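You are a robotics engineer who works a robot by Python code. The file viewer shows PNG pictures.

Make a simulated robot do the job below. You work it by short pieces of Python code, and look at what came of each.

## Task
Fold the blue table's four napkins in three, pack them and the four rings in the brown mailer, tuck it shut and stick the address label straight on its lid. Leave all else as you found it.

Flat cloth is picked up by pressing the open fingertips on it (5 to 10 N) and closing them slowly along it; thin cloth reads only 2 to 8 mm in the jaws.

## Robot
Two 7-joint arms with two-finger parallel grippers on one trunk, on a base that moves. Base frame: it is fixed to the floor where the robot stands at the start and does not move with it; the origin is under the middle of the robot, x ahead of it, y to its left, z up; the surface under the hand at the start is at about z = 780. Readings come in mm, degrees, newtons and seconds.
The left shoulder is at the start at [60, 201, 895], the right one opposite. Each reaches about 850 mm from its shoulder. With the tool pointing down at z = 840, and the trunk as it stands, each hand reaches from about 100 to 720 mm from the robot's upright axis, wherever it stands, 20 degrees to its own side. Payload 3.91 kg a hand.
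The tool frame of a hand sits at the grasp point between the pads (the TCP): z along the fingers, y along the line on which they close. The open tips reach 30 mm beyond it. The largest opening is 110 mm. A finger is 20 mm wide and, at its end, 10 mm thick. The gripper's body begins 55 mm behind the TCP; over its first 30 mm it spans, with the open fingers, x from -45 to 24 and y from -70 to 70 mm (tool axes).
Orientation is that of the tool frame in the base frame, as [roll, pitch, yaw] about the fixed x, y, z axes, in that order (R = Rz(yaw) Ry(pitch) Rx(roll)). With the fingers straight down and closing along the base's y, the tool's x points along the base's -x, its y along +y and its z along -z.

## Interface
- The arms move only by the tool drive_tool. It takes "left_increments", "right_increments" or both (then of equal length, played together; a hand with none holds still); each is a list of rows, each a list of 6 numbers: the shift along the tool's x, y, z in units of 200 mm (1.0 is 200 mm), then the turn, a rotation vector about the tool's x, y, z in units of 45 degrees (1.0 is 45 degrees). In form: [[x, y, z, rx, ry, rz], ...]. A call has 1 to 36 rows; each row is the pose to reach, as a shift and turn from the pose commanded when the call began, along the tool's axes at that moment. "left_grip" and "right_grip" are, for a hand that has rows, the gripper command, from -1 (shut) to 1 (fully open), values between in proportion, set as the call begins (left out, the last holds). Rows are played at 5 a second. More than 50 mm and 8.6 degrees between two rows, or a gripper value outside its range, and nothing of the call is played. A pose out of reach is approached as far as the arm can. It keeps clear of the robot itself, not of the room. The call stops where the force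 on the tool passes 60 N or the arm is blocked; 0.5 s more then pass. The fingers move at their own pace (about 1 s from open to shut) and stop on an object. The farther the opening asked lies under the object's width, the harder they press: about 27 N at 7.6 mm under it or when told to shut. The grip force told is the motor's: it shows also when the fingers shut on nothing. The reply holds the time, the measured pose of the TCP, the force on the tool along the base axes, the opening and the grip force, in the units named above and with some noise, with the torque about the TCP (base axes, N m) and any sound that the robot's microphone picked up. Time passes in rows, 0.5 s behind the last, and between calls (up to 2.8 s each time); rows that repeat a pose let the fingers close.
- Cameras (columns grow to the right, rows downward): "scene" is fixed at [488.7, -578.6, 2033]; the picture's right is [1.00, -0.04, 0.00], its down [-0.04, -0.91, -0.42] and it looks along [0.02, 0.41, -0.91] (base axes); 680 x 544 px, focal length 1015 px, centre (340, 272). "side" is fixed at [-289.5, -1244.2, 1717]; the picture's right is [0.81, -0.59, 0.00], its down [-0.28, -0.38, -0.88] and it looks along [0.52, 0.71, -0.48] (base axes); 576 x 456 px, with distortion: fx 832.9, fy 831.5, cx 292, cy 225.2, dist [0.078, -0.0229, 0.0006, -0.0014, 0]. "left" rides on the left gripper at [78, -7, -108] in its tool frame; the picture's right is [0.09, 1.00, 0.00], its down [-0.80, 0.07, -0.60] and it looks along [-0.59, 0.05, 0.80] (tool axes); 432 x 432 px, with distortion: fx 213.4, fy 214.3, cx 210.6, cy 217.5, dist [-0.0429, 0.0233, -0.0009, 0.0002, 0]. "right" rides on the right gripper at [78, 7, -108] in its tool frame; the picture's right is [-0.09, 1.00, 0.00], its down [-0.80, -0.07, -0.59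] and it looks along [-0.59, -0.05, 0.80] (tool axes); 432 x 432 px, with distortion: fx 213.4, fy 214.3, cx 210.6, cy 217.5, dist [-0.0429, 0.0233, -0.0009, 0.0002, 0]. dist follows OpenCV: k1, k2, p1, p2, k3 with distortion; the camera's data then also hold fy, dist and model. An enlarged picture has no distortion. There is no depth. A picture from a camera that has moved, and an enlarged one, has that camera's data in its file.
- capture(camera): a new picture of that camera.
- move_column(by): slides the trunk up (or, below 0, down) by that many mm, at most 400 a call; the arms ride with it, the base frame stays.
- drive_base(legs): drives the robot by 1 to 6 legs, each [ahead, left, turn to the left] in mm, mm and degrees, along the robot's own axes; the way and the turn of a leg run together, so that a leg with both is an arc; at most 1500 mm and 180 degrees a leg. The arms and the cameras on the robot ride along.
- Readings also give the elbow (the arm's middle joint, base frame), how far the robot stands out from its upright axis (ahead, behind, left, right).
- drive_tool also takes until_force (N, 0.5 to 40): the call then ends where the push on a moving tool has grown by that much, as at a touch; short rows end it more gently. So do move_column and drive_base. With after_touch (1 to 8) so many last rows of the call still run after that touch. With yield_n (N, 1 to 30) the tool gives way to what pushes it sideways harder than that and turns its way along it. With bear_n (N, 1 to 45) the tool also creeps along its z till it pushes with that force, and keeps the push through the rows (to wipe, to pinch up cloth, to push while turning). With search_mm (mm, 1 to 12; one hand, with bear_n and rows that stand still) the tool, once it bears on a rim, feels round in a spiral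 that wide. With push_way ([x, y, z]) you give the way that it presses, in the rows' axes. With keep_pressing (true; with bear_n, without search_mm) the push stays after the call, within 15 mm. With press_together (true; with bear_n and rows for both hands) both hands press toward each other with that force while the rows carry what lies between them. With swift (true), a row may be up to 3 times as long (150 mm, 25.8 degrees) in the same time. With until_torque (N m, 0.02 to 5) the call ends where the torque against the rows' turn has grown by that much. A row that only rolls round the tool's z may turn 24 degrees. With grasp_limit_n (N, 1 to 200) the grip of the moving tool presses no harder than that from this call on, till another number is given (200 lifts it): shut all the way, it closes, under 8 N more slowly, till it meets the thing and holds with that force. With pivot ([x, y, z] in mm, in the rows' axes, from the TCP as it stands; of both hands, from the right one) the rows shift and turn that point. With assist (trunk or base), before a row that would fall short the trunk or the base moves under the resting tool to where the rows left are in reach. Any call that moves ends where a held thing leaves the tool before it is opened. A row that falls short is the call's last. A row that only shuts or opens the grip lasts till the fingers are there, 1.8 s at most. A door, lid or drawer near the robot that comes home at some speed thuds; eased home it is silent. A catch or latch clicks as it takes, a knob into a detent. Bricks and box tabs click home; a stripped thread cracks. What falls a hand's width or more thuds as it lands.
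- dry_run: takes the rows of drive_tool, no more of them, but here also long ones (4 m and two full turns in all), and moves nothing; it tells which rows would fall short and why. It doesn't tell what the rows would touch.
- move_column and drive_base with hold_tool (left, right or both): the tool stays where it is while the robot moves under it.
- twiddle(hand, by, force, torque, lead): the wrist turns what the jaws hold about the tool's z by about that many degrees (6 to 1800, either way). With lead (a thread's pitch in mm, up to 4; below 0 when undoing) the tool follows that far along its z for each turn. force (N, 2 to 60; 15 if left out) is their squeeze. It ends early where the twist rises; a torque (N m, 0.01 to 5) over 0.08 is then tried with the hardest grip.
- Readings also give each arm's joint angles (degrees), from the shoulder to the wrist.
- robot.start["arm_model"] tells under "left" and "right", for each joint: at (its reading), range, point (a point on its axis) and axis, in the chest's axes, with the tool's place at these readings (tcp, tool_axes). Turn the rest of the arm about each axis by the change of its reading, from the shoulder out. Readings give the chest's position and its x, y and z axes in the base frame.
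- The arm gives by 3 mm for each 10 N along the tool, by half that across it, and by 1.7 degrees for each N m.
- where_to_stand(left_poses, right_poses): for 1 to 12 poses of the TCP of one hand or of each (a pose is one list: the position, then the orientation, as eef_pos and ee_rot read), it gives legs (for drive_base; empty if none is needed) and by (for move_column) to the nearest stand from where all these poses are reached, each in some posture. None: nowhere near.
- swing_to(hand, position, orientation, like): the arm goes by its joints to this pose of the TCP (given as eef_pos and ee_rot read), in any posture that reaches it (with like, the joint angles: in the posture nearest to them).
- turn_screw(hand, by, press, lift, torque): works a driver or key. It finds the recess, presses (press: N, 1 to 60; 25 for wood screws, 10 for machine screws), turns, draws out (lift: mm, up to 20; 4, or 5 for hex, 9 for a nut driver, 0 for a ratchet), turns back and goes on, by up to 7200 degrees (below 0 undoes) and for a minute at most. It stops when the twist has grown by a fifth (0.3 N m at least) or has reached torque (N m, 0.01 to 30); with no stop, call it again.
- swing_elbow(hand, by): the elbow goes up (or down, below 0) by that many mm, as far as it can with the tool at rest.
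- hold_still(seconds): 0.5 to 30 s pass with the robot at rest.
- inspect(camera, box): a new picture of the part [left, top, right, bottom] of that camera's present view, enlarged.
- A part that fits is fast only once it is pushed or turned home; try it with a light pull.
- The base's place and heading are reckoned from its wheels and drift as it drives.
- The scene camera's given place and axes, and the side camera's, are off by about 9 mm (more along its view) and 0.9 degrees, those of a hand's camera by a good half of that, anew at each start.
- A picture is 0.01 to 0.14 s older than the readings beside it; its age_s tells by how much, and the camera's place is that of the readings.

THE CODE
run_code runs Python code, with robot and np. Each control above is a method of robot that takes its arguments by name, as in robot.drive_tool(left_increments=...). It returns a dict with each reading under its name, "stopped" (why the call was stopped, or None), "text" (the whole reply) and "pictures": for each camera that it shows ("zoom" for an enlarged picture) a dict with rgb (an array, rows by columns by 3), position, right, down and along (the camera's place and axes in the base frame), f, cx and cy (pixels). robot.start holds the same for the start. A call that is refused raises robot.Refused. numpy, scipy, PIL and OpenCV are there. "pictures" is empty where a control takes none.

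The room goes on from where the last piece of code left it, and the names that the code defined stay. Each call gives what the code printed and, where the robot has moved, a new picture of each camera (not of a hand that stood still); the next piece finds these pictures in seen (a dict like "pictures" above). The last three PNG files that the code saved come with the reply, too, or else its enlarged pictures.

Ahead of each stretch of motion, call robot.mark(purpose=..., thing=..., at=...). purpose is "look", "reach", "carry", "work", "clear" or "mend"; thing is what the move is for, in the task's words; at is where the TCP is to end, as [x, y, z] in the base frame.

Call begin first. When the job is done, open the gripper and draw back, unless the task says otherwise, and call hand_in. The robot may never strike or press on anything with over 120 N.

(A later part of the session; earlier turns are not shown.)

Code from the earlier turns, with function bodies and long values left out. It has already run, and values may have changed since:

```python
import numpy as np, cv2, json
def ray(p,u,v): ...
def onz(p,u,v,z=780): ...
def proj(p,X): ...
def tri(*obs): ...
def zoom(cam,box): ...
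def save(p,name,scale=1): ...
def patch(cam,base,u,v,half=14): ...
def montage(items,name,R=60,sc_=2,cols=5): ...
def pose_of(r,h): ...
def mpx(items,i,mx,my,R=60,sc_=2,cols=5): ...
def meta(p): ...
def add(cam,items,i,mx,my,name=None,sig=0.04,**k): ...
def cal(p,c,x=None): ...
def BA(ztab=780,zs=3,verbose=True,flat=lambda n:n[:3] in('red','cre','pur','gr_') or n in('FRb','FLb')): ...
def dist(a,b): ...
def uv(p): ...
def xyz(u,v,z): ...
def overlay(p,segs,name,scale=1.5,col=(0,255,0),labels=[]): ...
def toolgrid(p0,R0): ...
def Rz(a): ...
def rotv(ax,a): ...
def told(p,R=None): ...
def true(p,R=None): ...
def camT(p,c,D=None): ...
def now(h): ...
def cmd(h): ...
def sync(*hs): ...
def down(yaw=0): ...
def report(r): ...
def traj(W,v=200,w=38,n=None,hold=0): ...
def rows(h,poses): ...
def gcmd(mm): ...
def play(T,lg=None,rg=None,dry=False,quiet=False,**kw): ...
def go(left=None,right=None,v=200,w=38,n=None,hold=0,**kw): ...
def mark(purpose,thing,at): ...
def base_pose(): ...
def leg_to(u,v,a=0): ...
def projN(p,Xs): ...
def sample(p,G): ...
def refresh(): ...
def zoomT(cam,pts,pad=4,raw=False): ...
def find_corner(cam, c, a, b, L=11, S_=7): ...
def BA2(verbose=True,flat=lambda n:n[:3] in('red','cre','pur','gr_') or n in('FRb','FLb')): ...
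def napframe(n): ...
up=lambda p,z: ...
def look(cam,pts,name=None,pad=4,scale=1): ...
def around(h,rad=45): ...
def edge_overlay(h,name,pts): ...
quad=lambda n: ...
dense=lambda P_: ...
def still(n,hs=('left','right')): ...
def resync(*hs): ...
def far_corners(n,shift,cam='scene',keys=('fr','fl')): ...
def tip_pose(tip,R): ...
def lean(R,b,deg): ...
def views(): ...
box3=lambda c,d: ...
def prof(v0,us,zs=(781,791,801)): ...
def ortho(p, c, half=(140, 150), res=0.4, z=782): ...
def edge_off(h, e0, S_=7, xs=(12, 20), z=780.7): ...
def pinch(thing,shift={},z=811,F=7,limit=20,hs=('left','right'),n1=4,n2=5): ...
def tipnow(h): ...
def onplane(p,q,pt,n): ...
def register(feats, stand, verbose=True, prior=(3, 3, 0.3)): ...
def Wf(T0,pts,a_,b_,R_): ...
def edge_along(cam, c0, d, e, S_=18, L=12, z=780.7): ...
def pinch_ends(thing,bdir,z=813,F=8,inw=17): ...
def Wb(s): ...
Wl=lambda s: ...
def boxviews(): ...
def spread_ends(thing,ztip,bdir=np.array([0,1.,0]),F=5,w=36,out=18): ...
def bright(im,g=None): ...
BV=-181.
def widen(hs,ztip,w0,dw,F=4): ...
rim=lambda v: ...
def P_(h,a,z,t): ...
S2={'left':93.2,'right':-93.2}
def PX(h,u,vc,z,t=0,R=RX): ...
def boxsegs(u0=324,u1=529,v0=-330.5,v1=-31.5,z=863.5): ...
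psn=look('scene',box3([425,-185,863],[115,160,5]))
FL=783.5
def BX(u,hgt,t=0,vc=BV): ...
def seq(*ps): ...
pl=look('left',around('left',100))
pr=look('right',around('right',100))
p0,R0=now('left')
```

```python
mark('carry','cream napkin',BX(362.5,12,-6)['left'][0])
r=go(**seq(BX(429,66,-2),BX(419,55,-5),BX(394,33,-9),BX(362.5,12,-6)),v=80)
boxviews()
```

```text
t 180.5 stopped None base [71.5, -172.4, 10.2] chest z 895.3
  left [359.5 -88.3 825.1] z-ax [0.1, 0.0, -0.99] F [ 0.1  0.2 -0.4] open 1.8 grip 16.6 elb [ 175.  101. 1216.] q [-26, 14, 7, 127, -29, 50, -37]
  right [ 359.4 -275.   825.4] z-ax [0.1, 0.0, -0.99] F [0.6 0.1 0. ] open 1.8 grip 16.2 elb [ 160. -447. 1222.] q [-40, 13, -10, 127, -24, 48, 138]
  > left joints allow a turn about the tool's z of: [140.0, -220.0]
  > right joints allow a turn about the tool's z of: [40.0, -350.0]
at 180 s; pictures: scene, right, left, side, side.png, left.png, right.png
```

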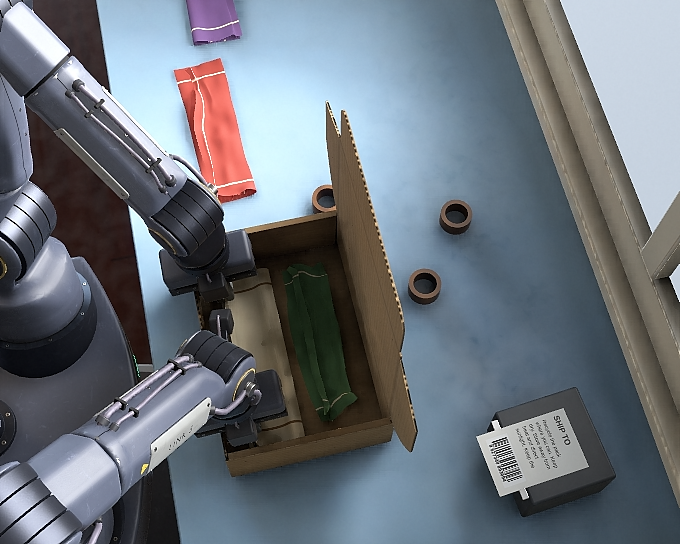

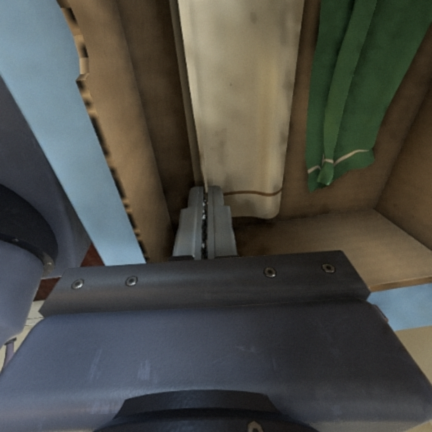

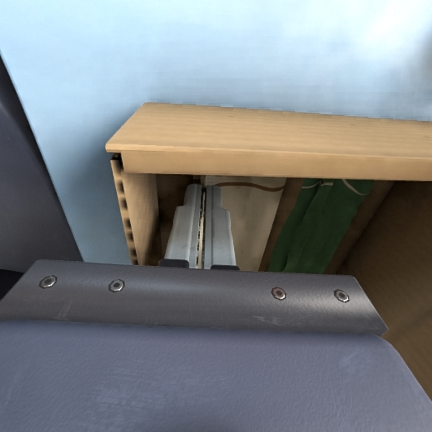

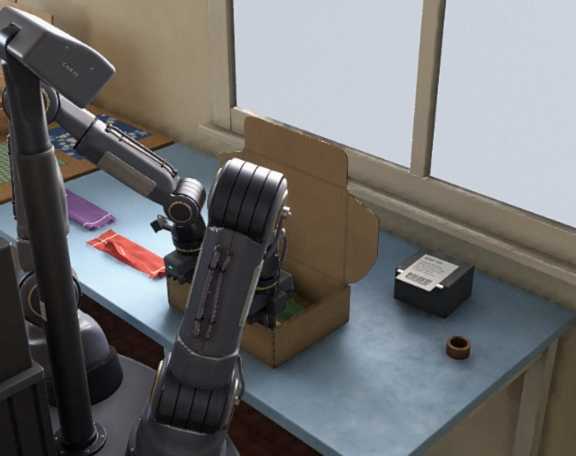

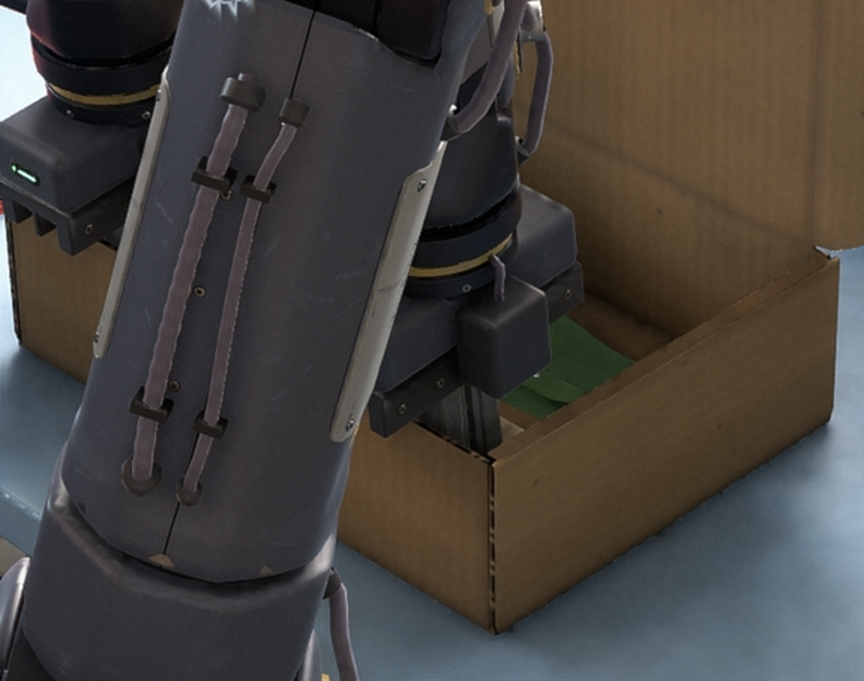

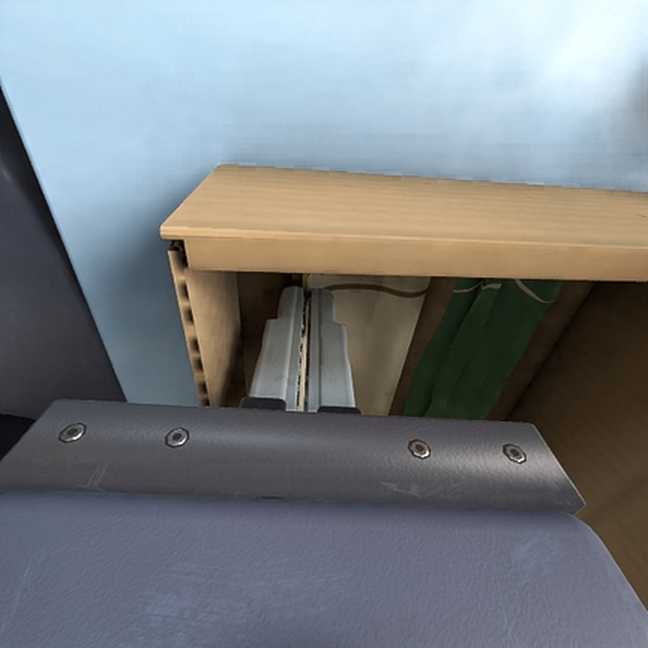

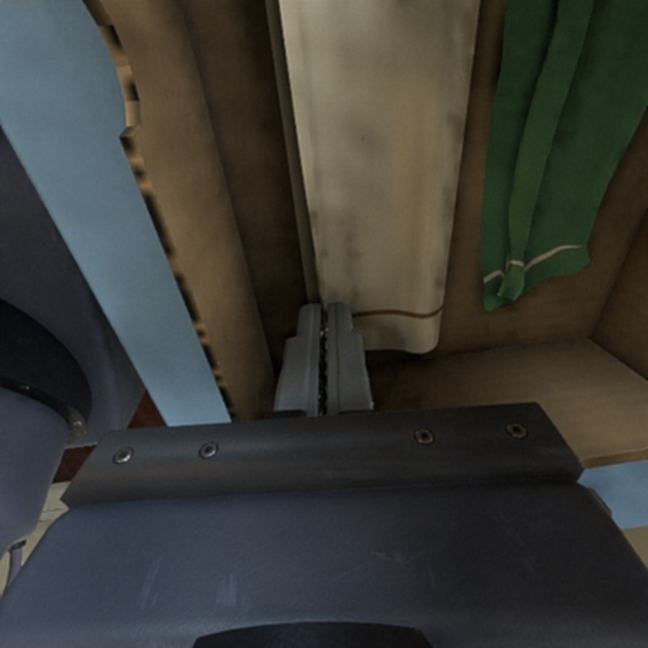

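```python
look('scene',box3([392,180,785],[55,135,5]),'scene.png',scale=2)
look('scene',box3([392,80,785],[50,40,5]),'scene2.png',scale=1.5)
look('side',box3([392,180,785],[55,135,15]),'side.png',scale=2)
```

```text
at 180 s; pictures: scene.png, scene2.png, side.png
```

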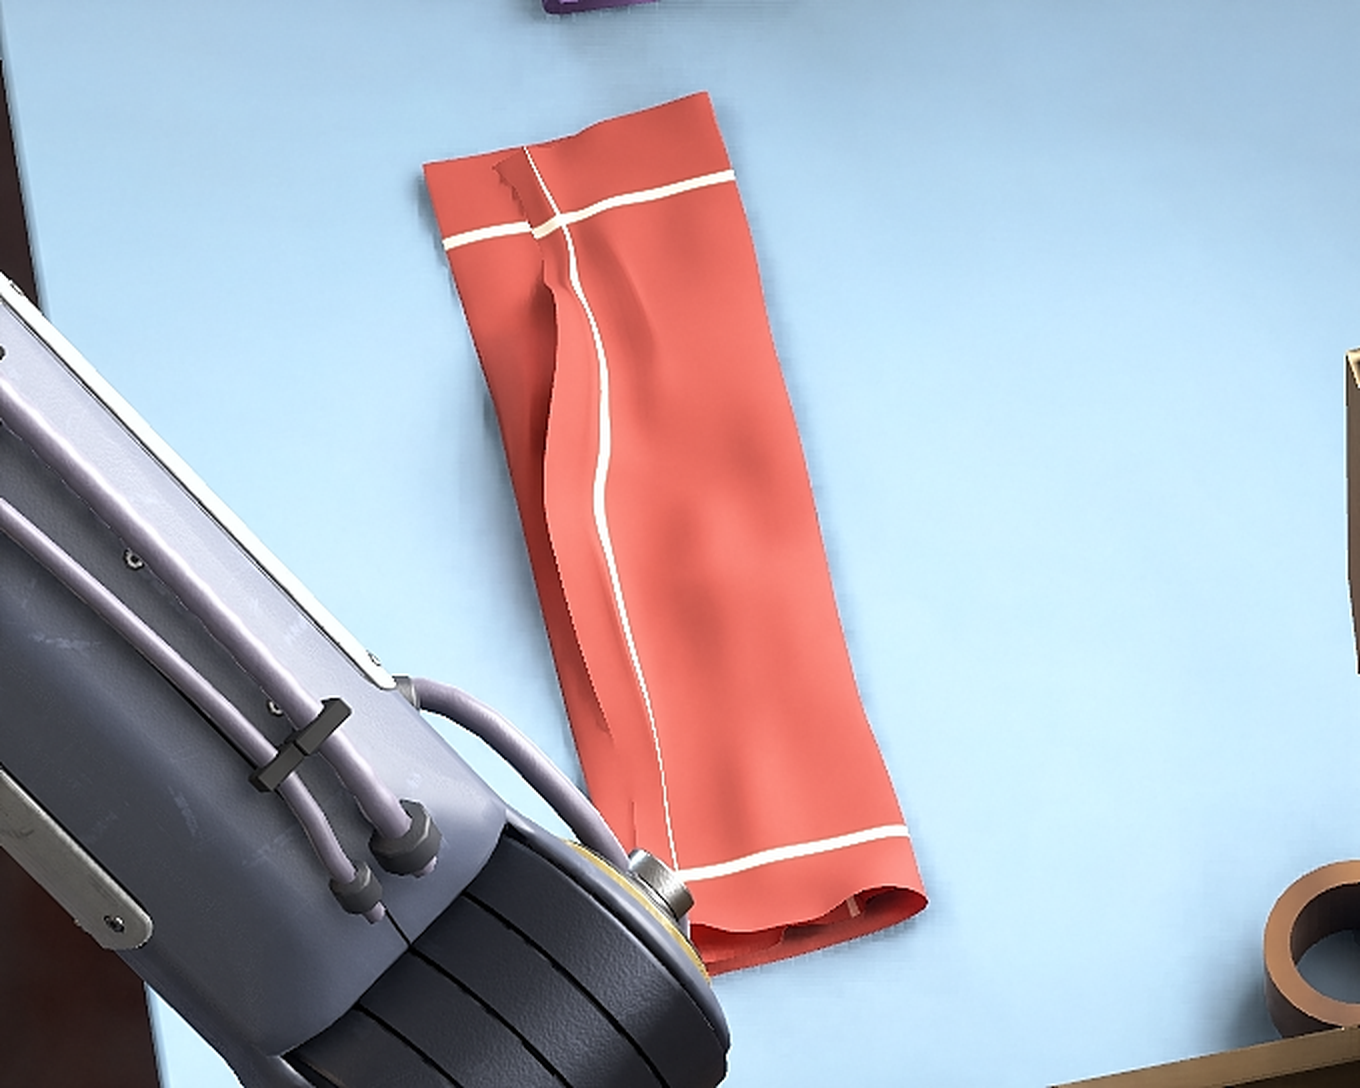

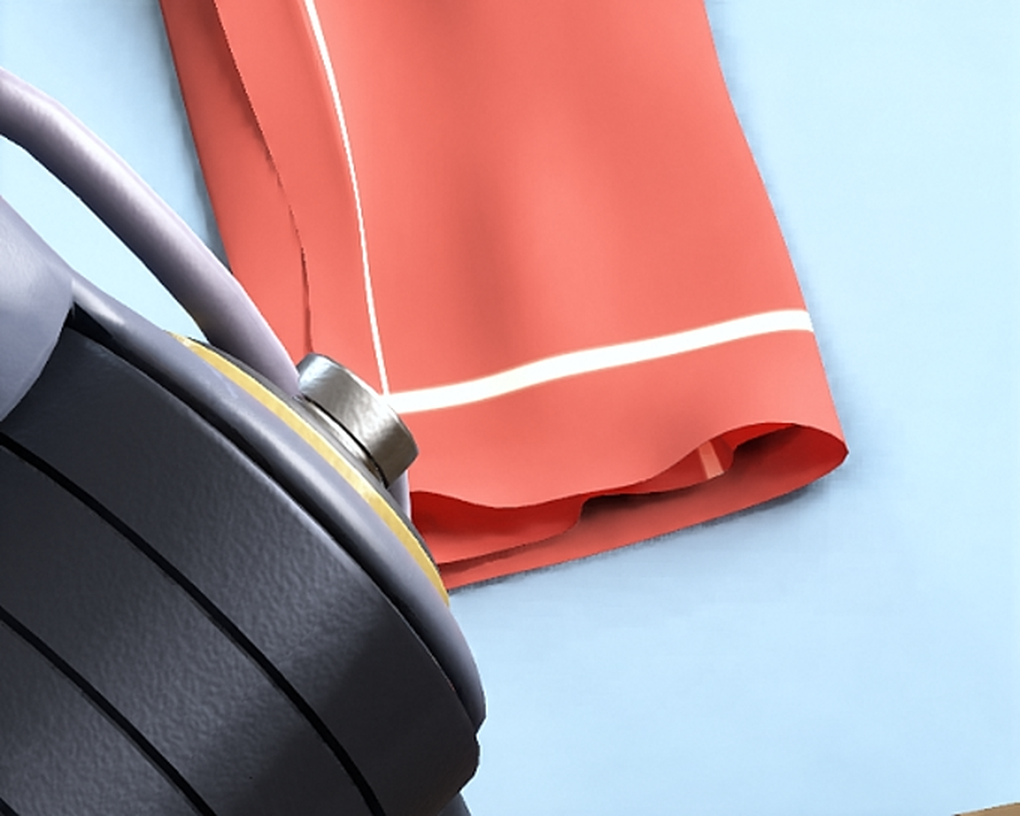

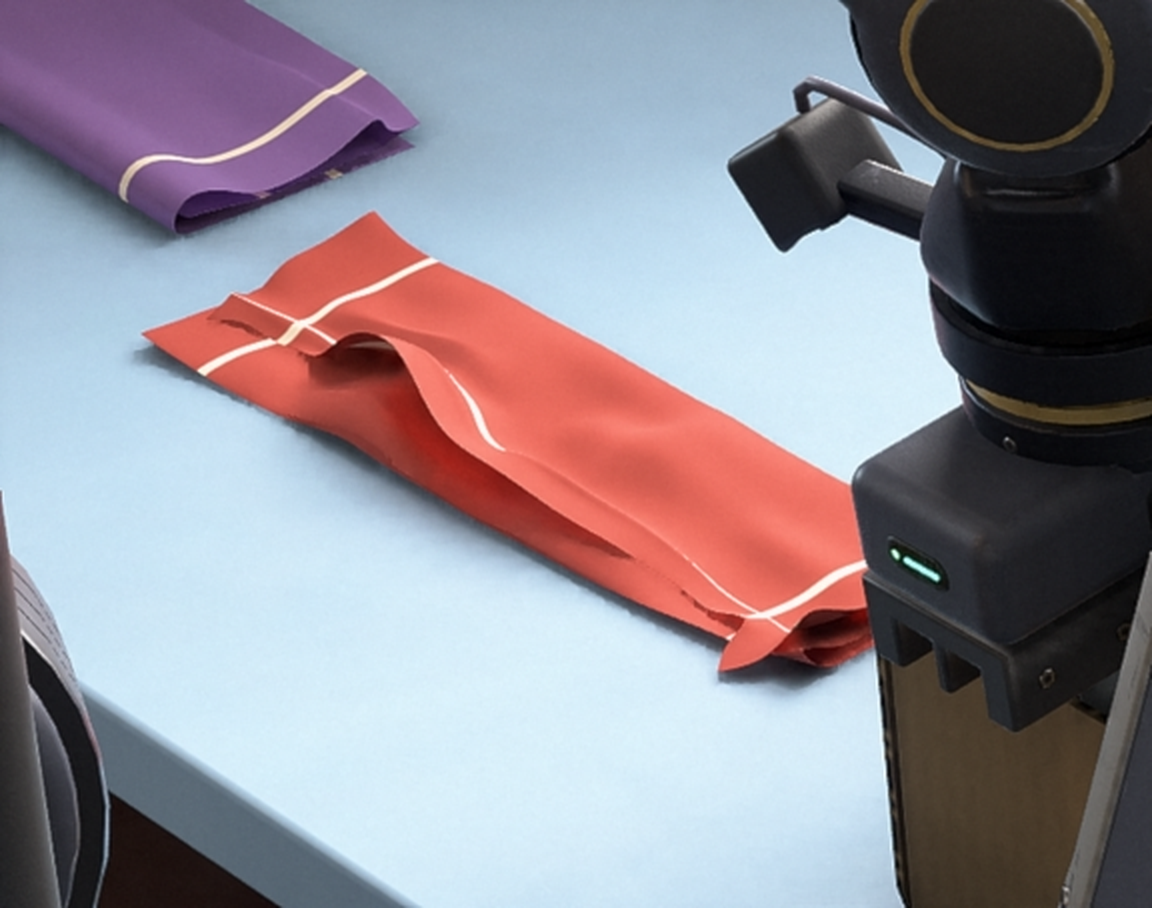

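```python
mark('clear','cream napkin',BX(375,110)['left'][0])
T=traj(seq(BX(363.5,14,-6),BX(364.5,34,-5),BX(375,110,0)),v=130)
T={h:[cmd(h)]+T[h] for h in T}
r=play(T,lg=14,rg=14)
look('right',around('right',120),'right.png',scale=1.5)
mark('reach','red napkin',[375,271,923])
r=robot.drive_base(legs=[leg_to(40,172,0)]); report(r); sync(); print(base_pose())
look('scene',box3([425,-185,800],[105,150,20]),'scene.png',scale=1.5)
```

```text
t 182.8 stopped None base [71.5, -172.4, 10.2] chest z 895.3
  left [374.2 -88.2 923.5] z-ax [-0.0, 0.0, -1.0] F [ 0.2  0.3 -0.7] open 13.9 grip 0.1 elb [ 153.  114. 1217.] q [-25, 9, 10, 110, -19, 74, -47]
  right [ 374.7 -274.7  923.5] z-ax [0.0, 0.01, -1.0] F [ 0.2 -0.  -0.1] open 13.9 grip 0.1 elb [ 142. -463. 1221.] q [-40, 9, -8, 110, -16, 73, 129]
  > left joints allow a turn about the tool's z of: [130.0, -220.0]
  > right joints allow a turn about the tool's z of: [40.0, -300.0]
t 185.4 stopped None base [8.2, 176.7, 9.5] chest z 895.3
  left [375.6 265.1 923.8] z-ax [0.0, 0.0, -1.0] F [-0.   0.4 -0.6] open 13.9 grip 0.1 elb [ 155.  468. 1217.] q [-25, 9, 10, 110, -19, 74, -47]
  right [374.3  78.6 923.3] z-ax [0.0, 0.01, -1.0] F [ 0.2 -0.   0. ] open 13.9 grip 0.2 elb [ 139. -108. 1221.] q [-40, 9, -8, 110, -16, 73, 129]
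[ 40.9 175.7  -0.7]
at 185 s; pictures: scene, right, left, side, right.png, scene.png
```

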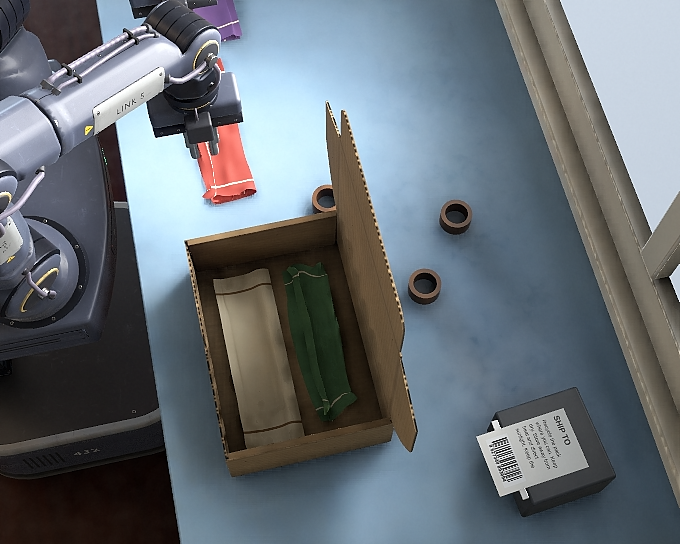

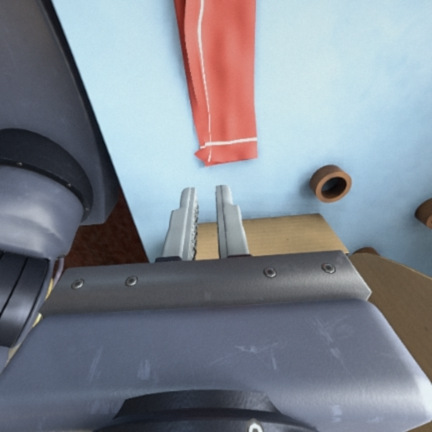

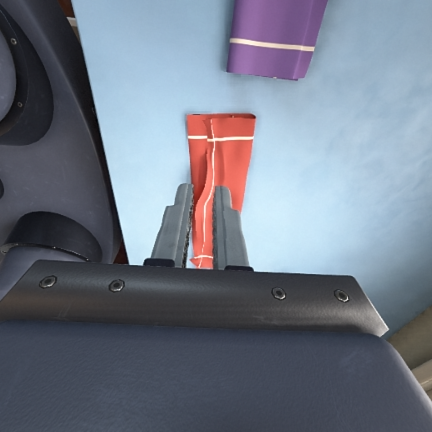

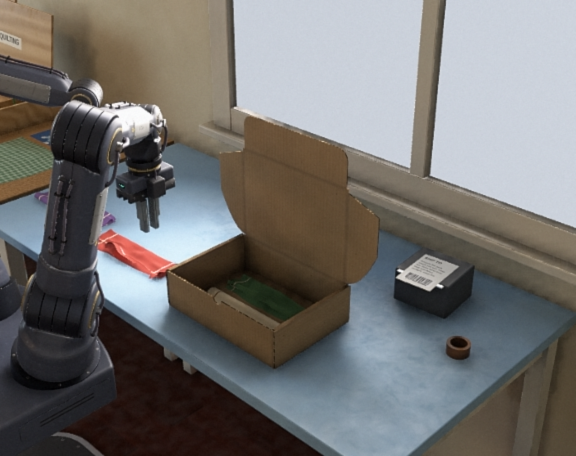

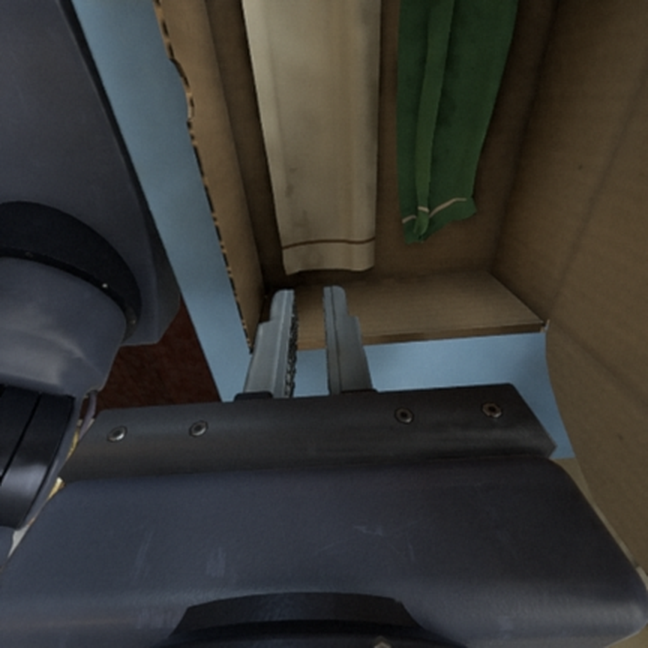

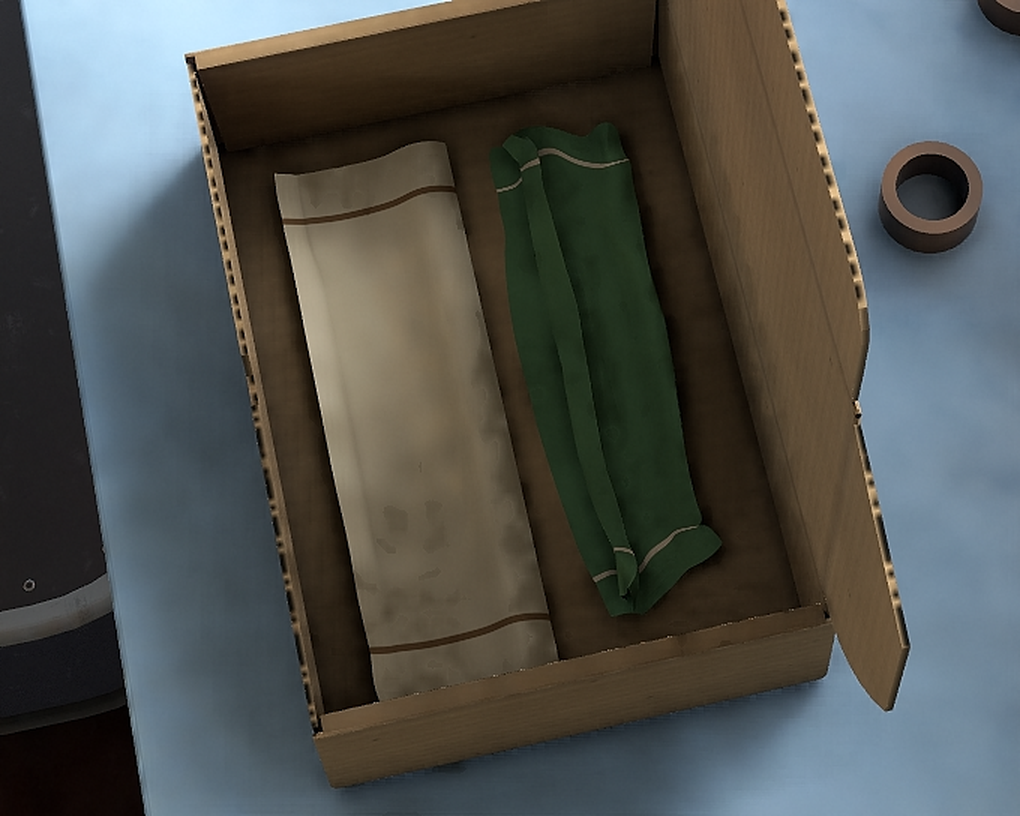

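```python
pl=look('left',box3([392,255,785],[50,55,5])); pr=look('right',box3([392,115,785],[50,65,5]))
ortho(pl,(392,255),(55,60),.15,786).save('left.png'); ortho(pr,(392,110),(55,65),.15,786).save('right.png')
psn=look('scene',box3([392,90,785],[55,45,5])); ortho(psn,(392,90),(55,45),.15,786).save('scene.png')
```

```text
at 185 s; pictures: left.png, right.png, scene.png
```

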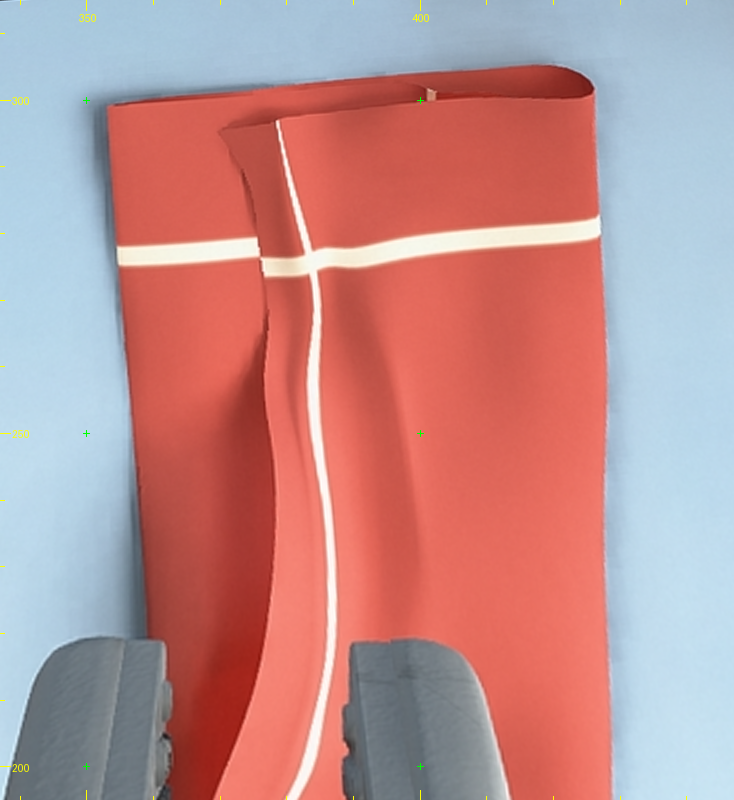

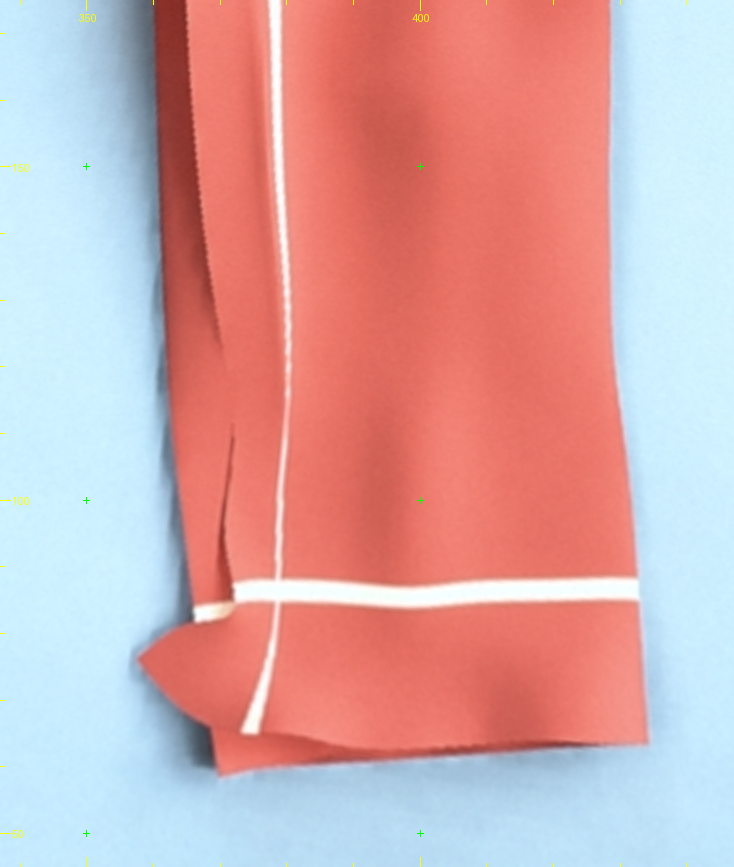

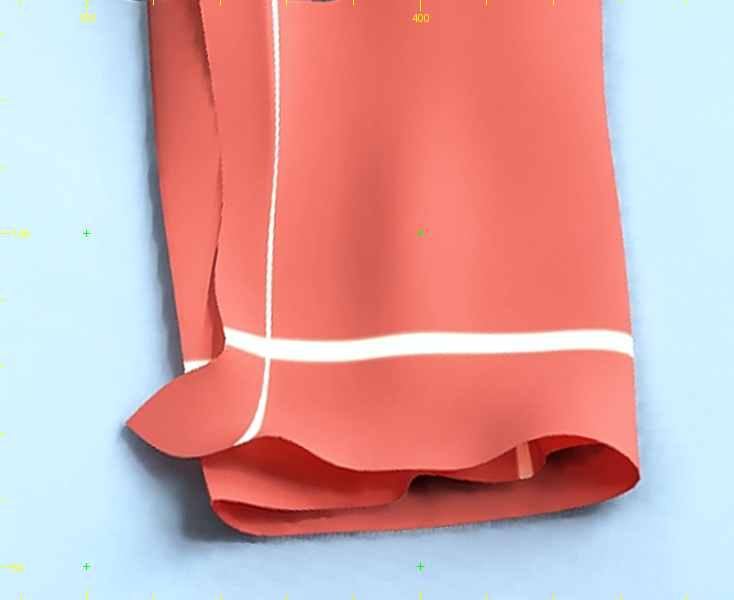

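```python
Rr=down(-87.8); ra=Rz(2.2)@np.array([1.,0,0]); rb=Rz(2.2)@np.array([0,1.,0]); Rrt=lean(Rr,rb,-4)
KR={'left':np.array([371.,272,0]),'right':np.array([377.,93,0])}
mark('reach','red napkin',up(KR['left'],818))
r=go(**{h:[tip_pose(up(KR[h],815),Rrt),tip_pose(up(KR[h],788),Rrt)] for h in KR},v=130,lg=37,rg=31)
look('left',around('left',55),'left.png',scale=1.5); look('right',around('right',55),'right.png',scale=1.5)
```

```text
t 187.1 stopped None base [8.2, 176.8, 9.5] chest z 895.3
  left [368.2 272.7 818.1] z-ax [0.07, 0.0, -1.0] F [ 0.1  0.1 -0.3] open 36.8 grip 0.0 elb [ 186.  455. 1214.] q [-23, 15, 7, 126, -28, 50, -38]
  right [374.7  93.1 818.3] z-ax [0.07, -0.0, -1.0] F [0.4 0.  0.2] open 30.8 grip 0.0 elb [ 182.  -72. 1220.] q [-39, 19, -9, 123, -22, 48, 134]
  > left joints allow a turn about the tool's z of: [140.0, -300.0]
  > right joints allow a turn about the tool's z of: [120.0, -350.0]
at 187 s; pictures: scene, right, left, side, left.png, right.png
```

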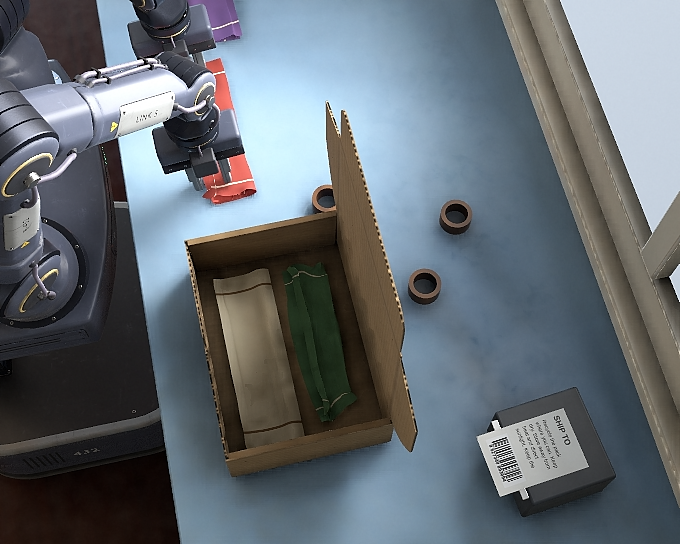

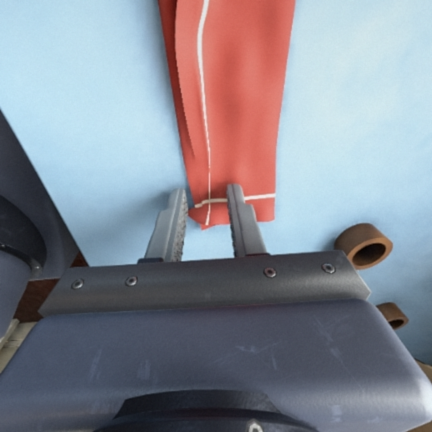

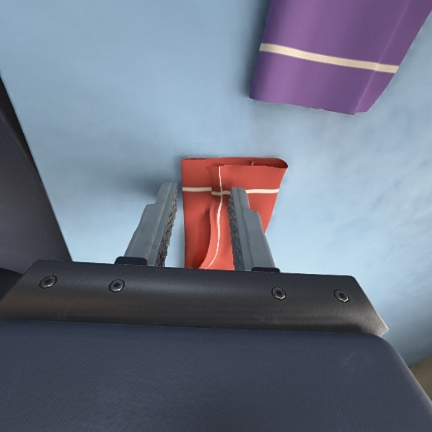

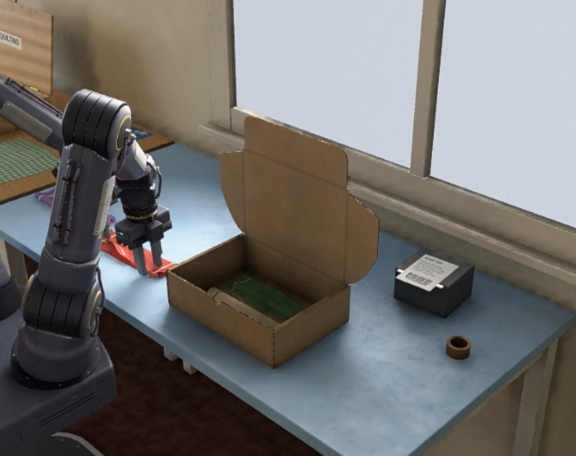

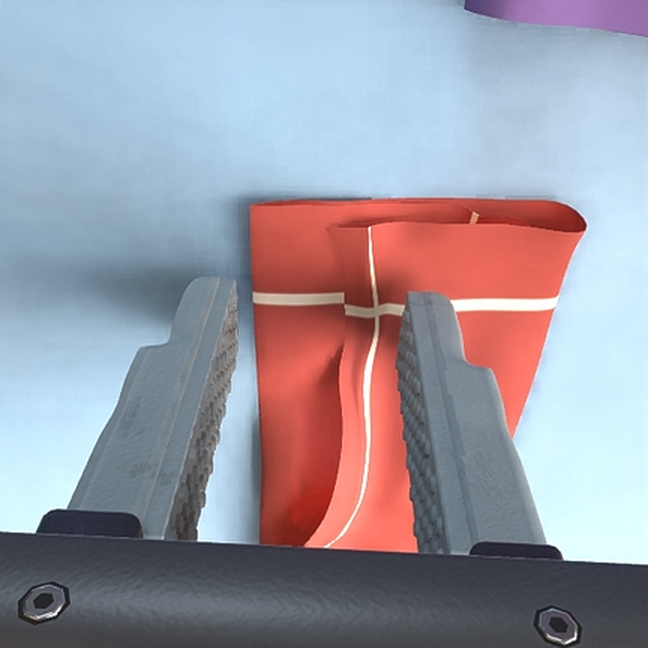

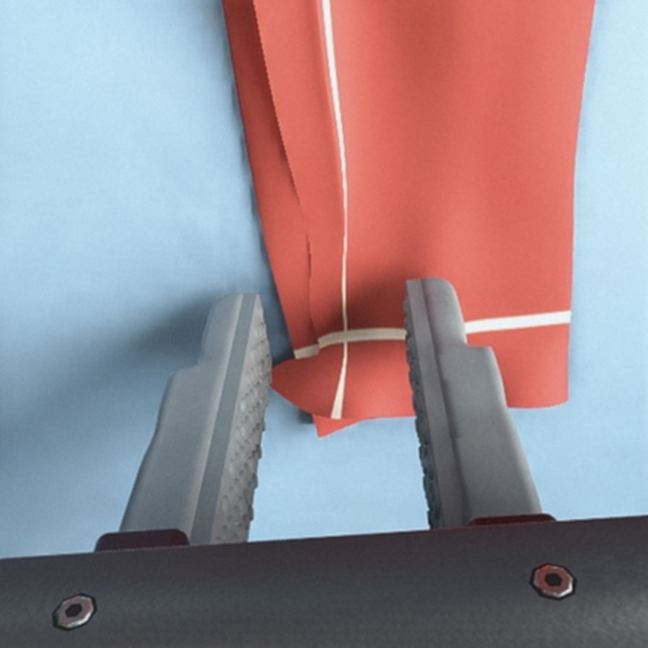

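```python
r=pinch('red napkin',shift={'left':1.8*ra,'right':0.3*ra},z=812.5,F=6,n1=3,n2=5)
look('left',around('left',55),'left.png',scale=1.5); look('right',around('right',55),'right.png',scale=1.5)
look('scene',box3([392,100,795],[55,55,15]),'scene.png',scale=1.5)
```

```text
t 190.9 stopped None base [8.2, 176.8, 9.5] chest z 895.4
  left [371.2 271.9 811.2] z-ax [0.08, -0.0, -1.0] F [-0.2  0.5  7. ] open 2.1 grip 16.2 elb [ 193.  451. 1213.] q [-23, 16, 6, 126, -29, 48, -37]
  right [375.5  92.9 811.3] z-ax [0.08, 0.0, -1.0] F [0.6 0.8 4.7] open 2.0 grip 16.3 elb [ 186.  -71. 1219.] q [-39, 19, -9, 123, -23, 46, 134]
  > left joints allow a turn about the tool's z of: [170.0, -300.0]
  > right joints allow a turn about the tool's z of: [120.0, -350.0]
at 191 s; pictures: scene, right, left, side, left.png, right.png, scene.png
```

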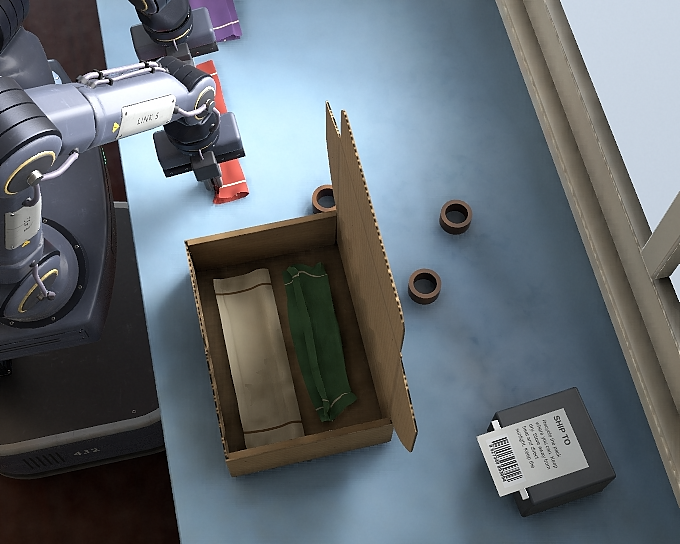

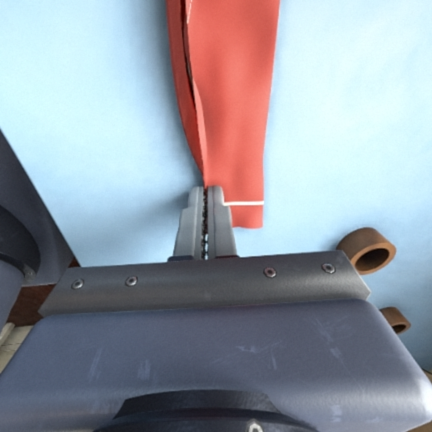

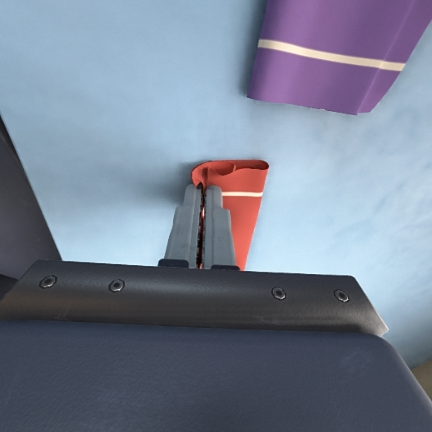

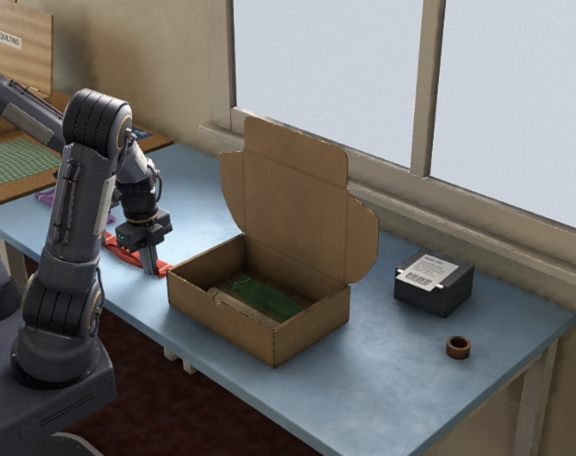

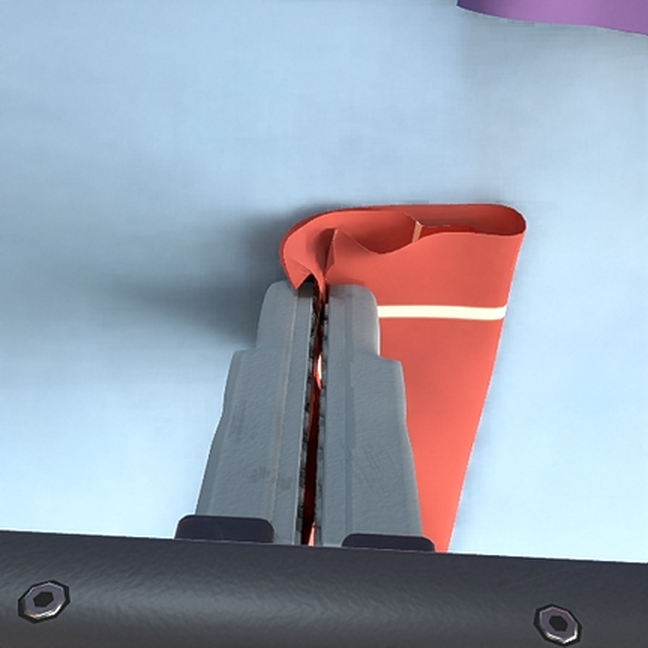

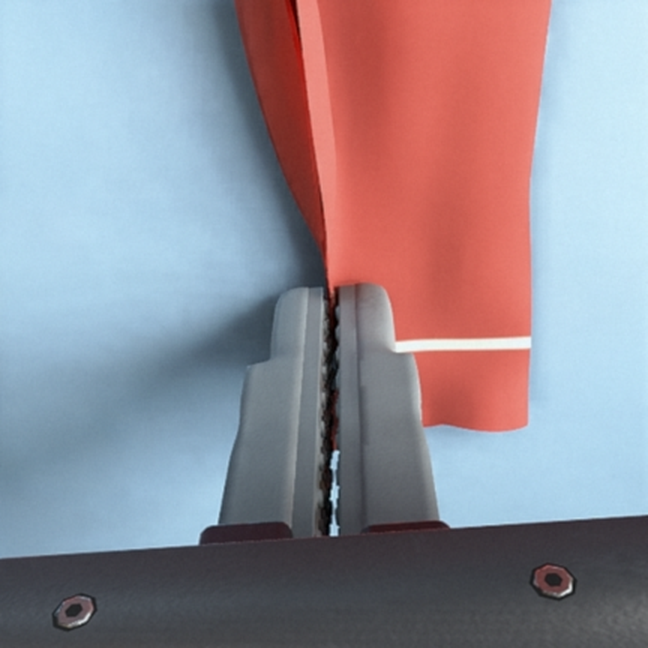

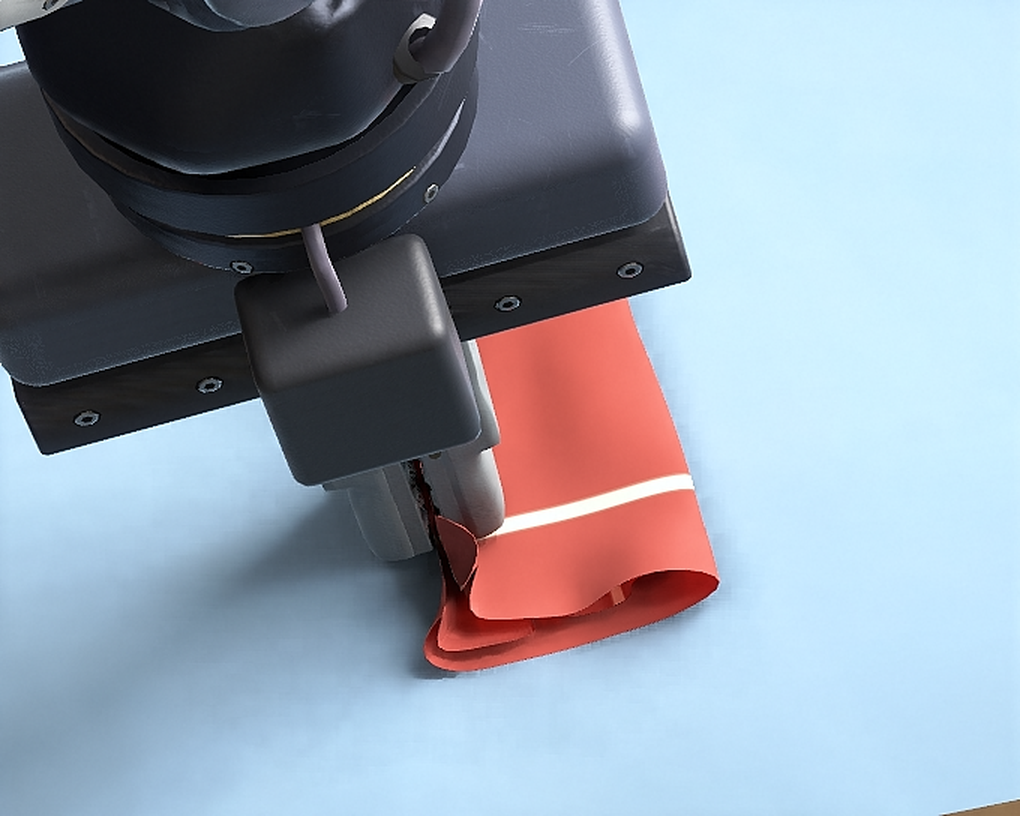

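```python
b=base_pose(); vc=b[1]+3
S2={'left':89.6,'right':-89.6}
mark('carry','red napkin',PX('left',420,vc,950)[0])
r=go(**{h:[tip_pose(up(KR[h],825)+12*ra,Rr),PX(h,420,vc,950)] for h in KR},v=140)
look('side',box3([420,180,920],[50,135,50]),'side.png',scale=1.5)
look('left',around('left',70),'left.png',scale=1.5); look('scene',box3([420,80,920],[50,50,40]),'scene.png',scale=1.5)
```

```text
t 193.1 stopped None base [8.2, 176.8, 9.5] chest z 895.3
  left [419.5 268.6 979.8] z-ax [-0.0, -0.0, -1.0] F [ 0.   0.2 -0.6] open 2.1 grip 16.2 elb [ 174.  461. 1215.] q [-23, 13, 11, 95, -19, 84, -52]
  right [419.6  89.5 979.3] z-ax [0.0, 0.0, -1.0] F [0.3 0.2 0.2] open 2.0 grip 15.9 elb [ 164.  -89. 1221.] q [-39, 14, -7, 94, -15, 83, 125]
  > left joints allow a turn about the tool's z of: [120.0, -230.0]
  > right joints allow a turn about the tool's z of: [50.0, -310.0]
at 193 s; pictures: scene, right, left, side, side.png, left.png, scene.png
```

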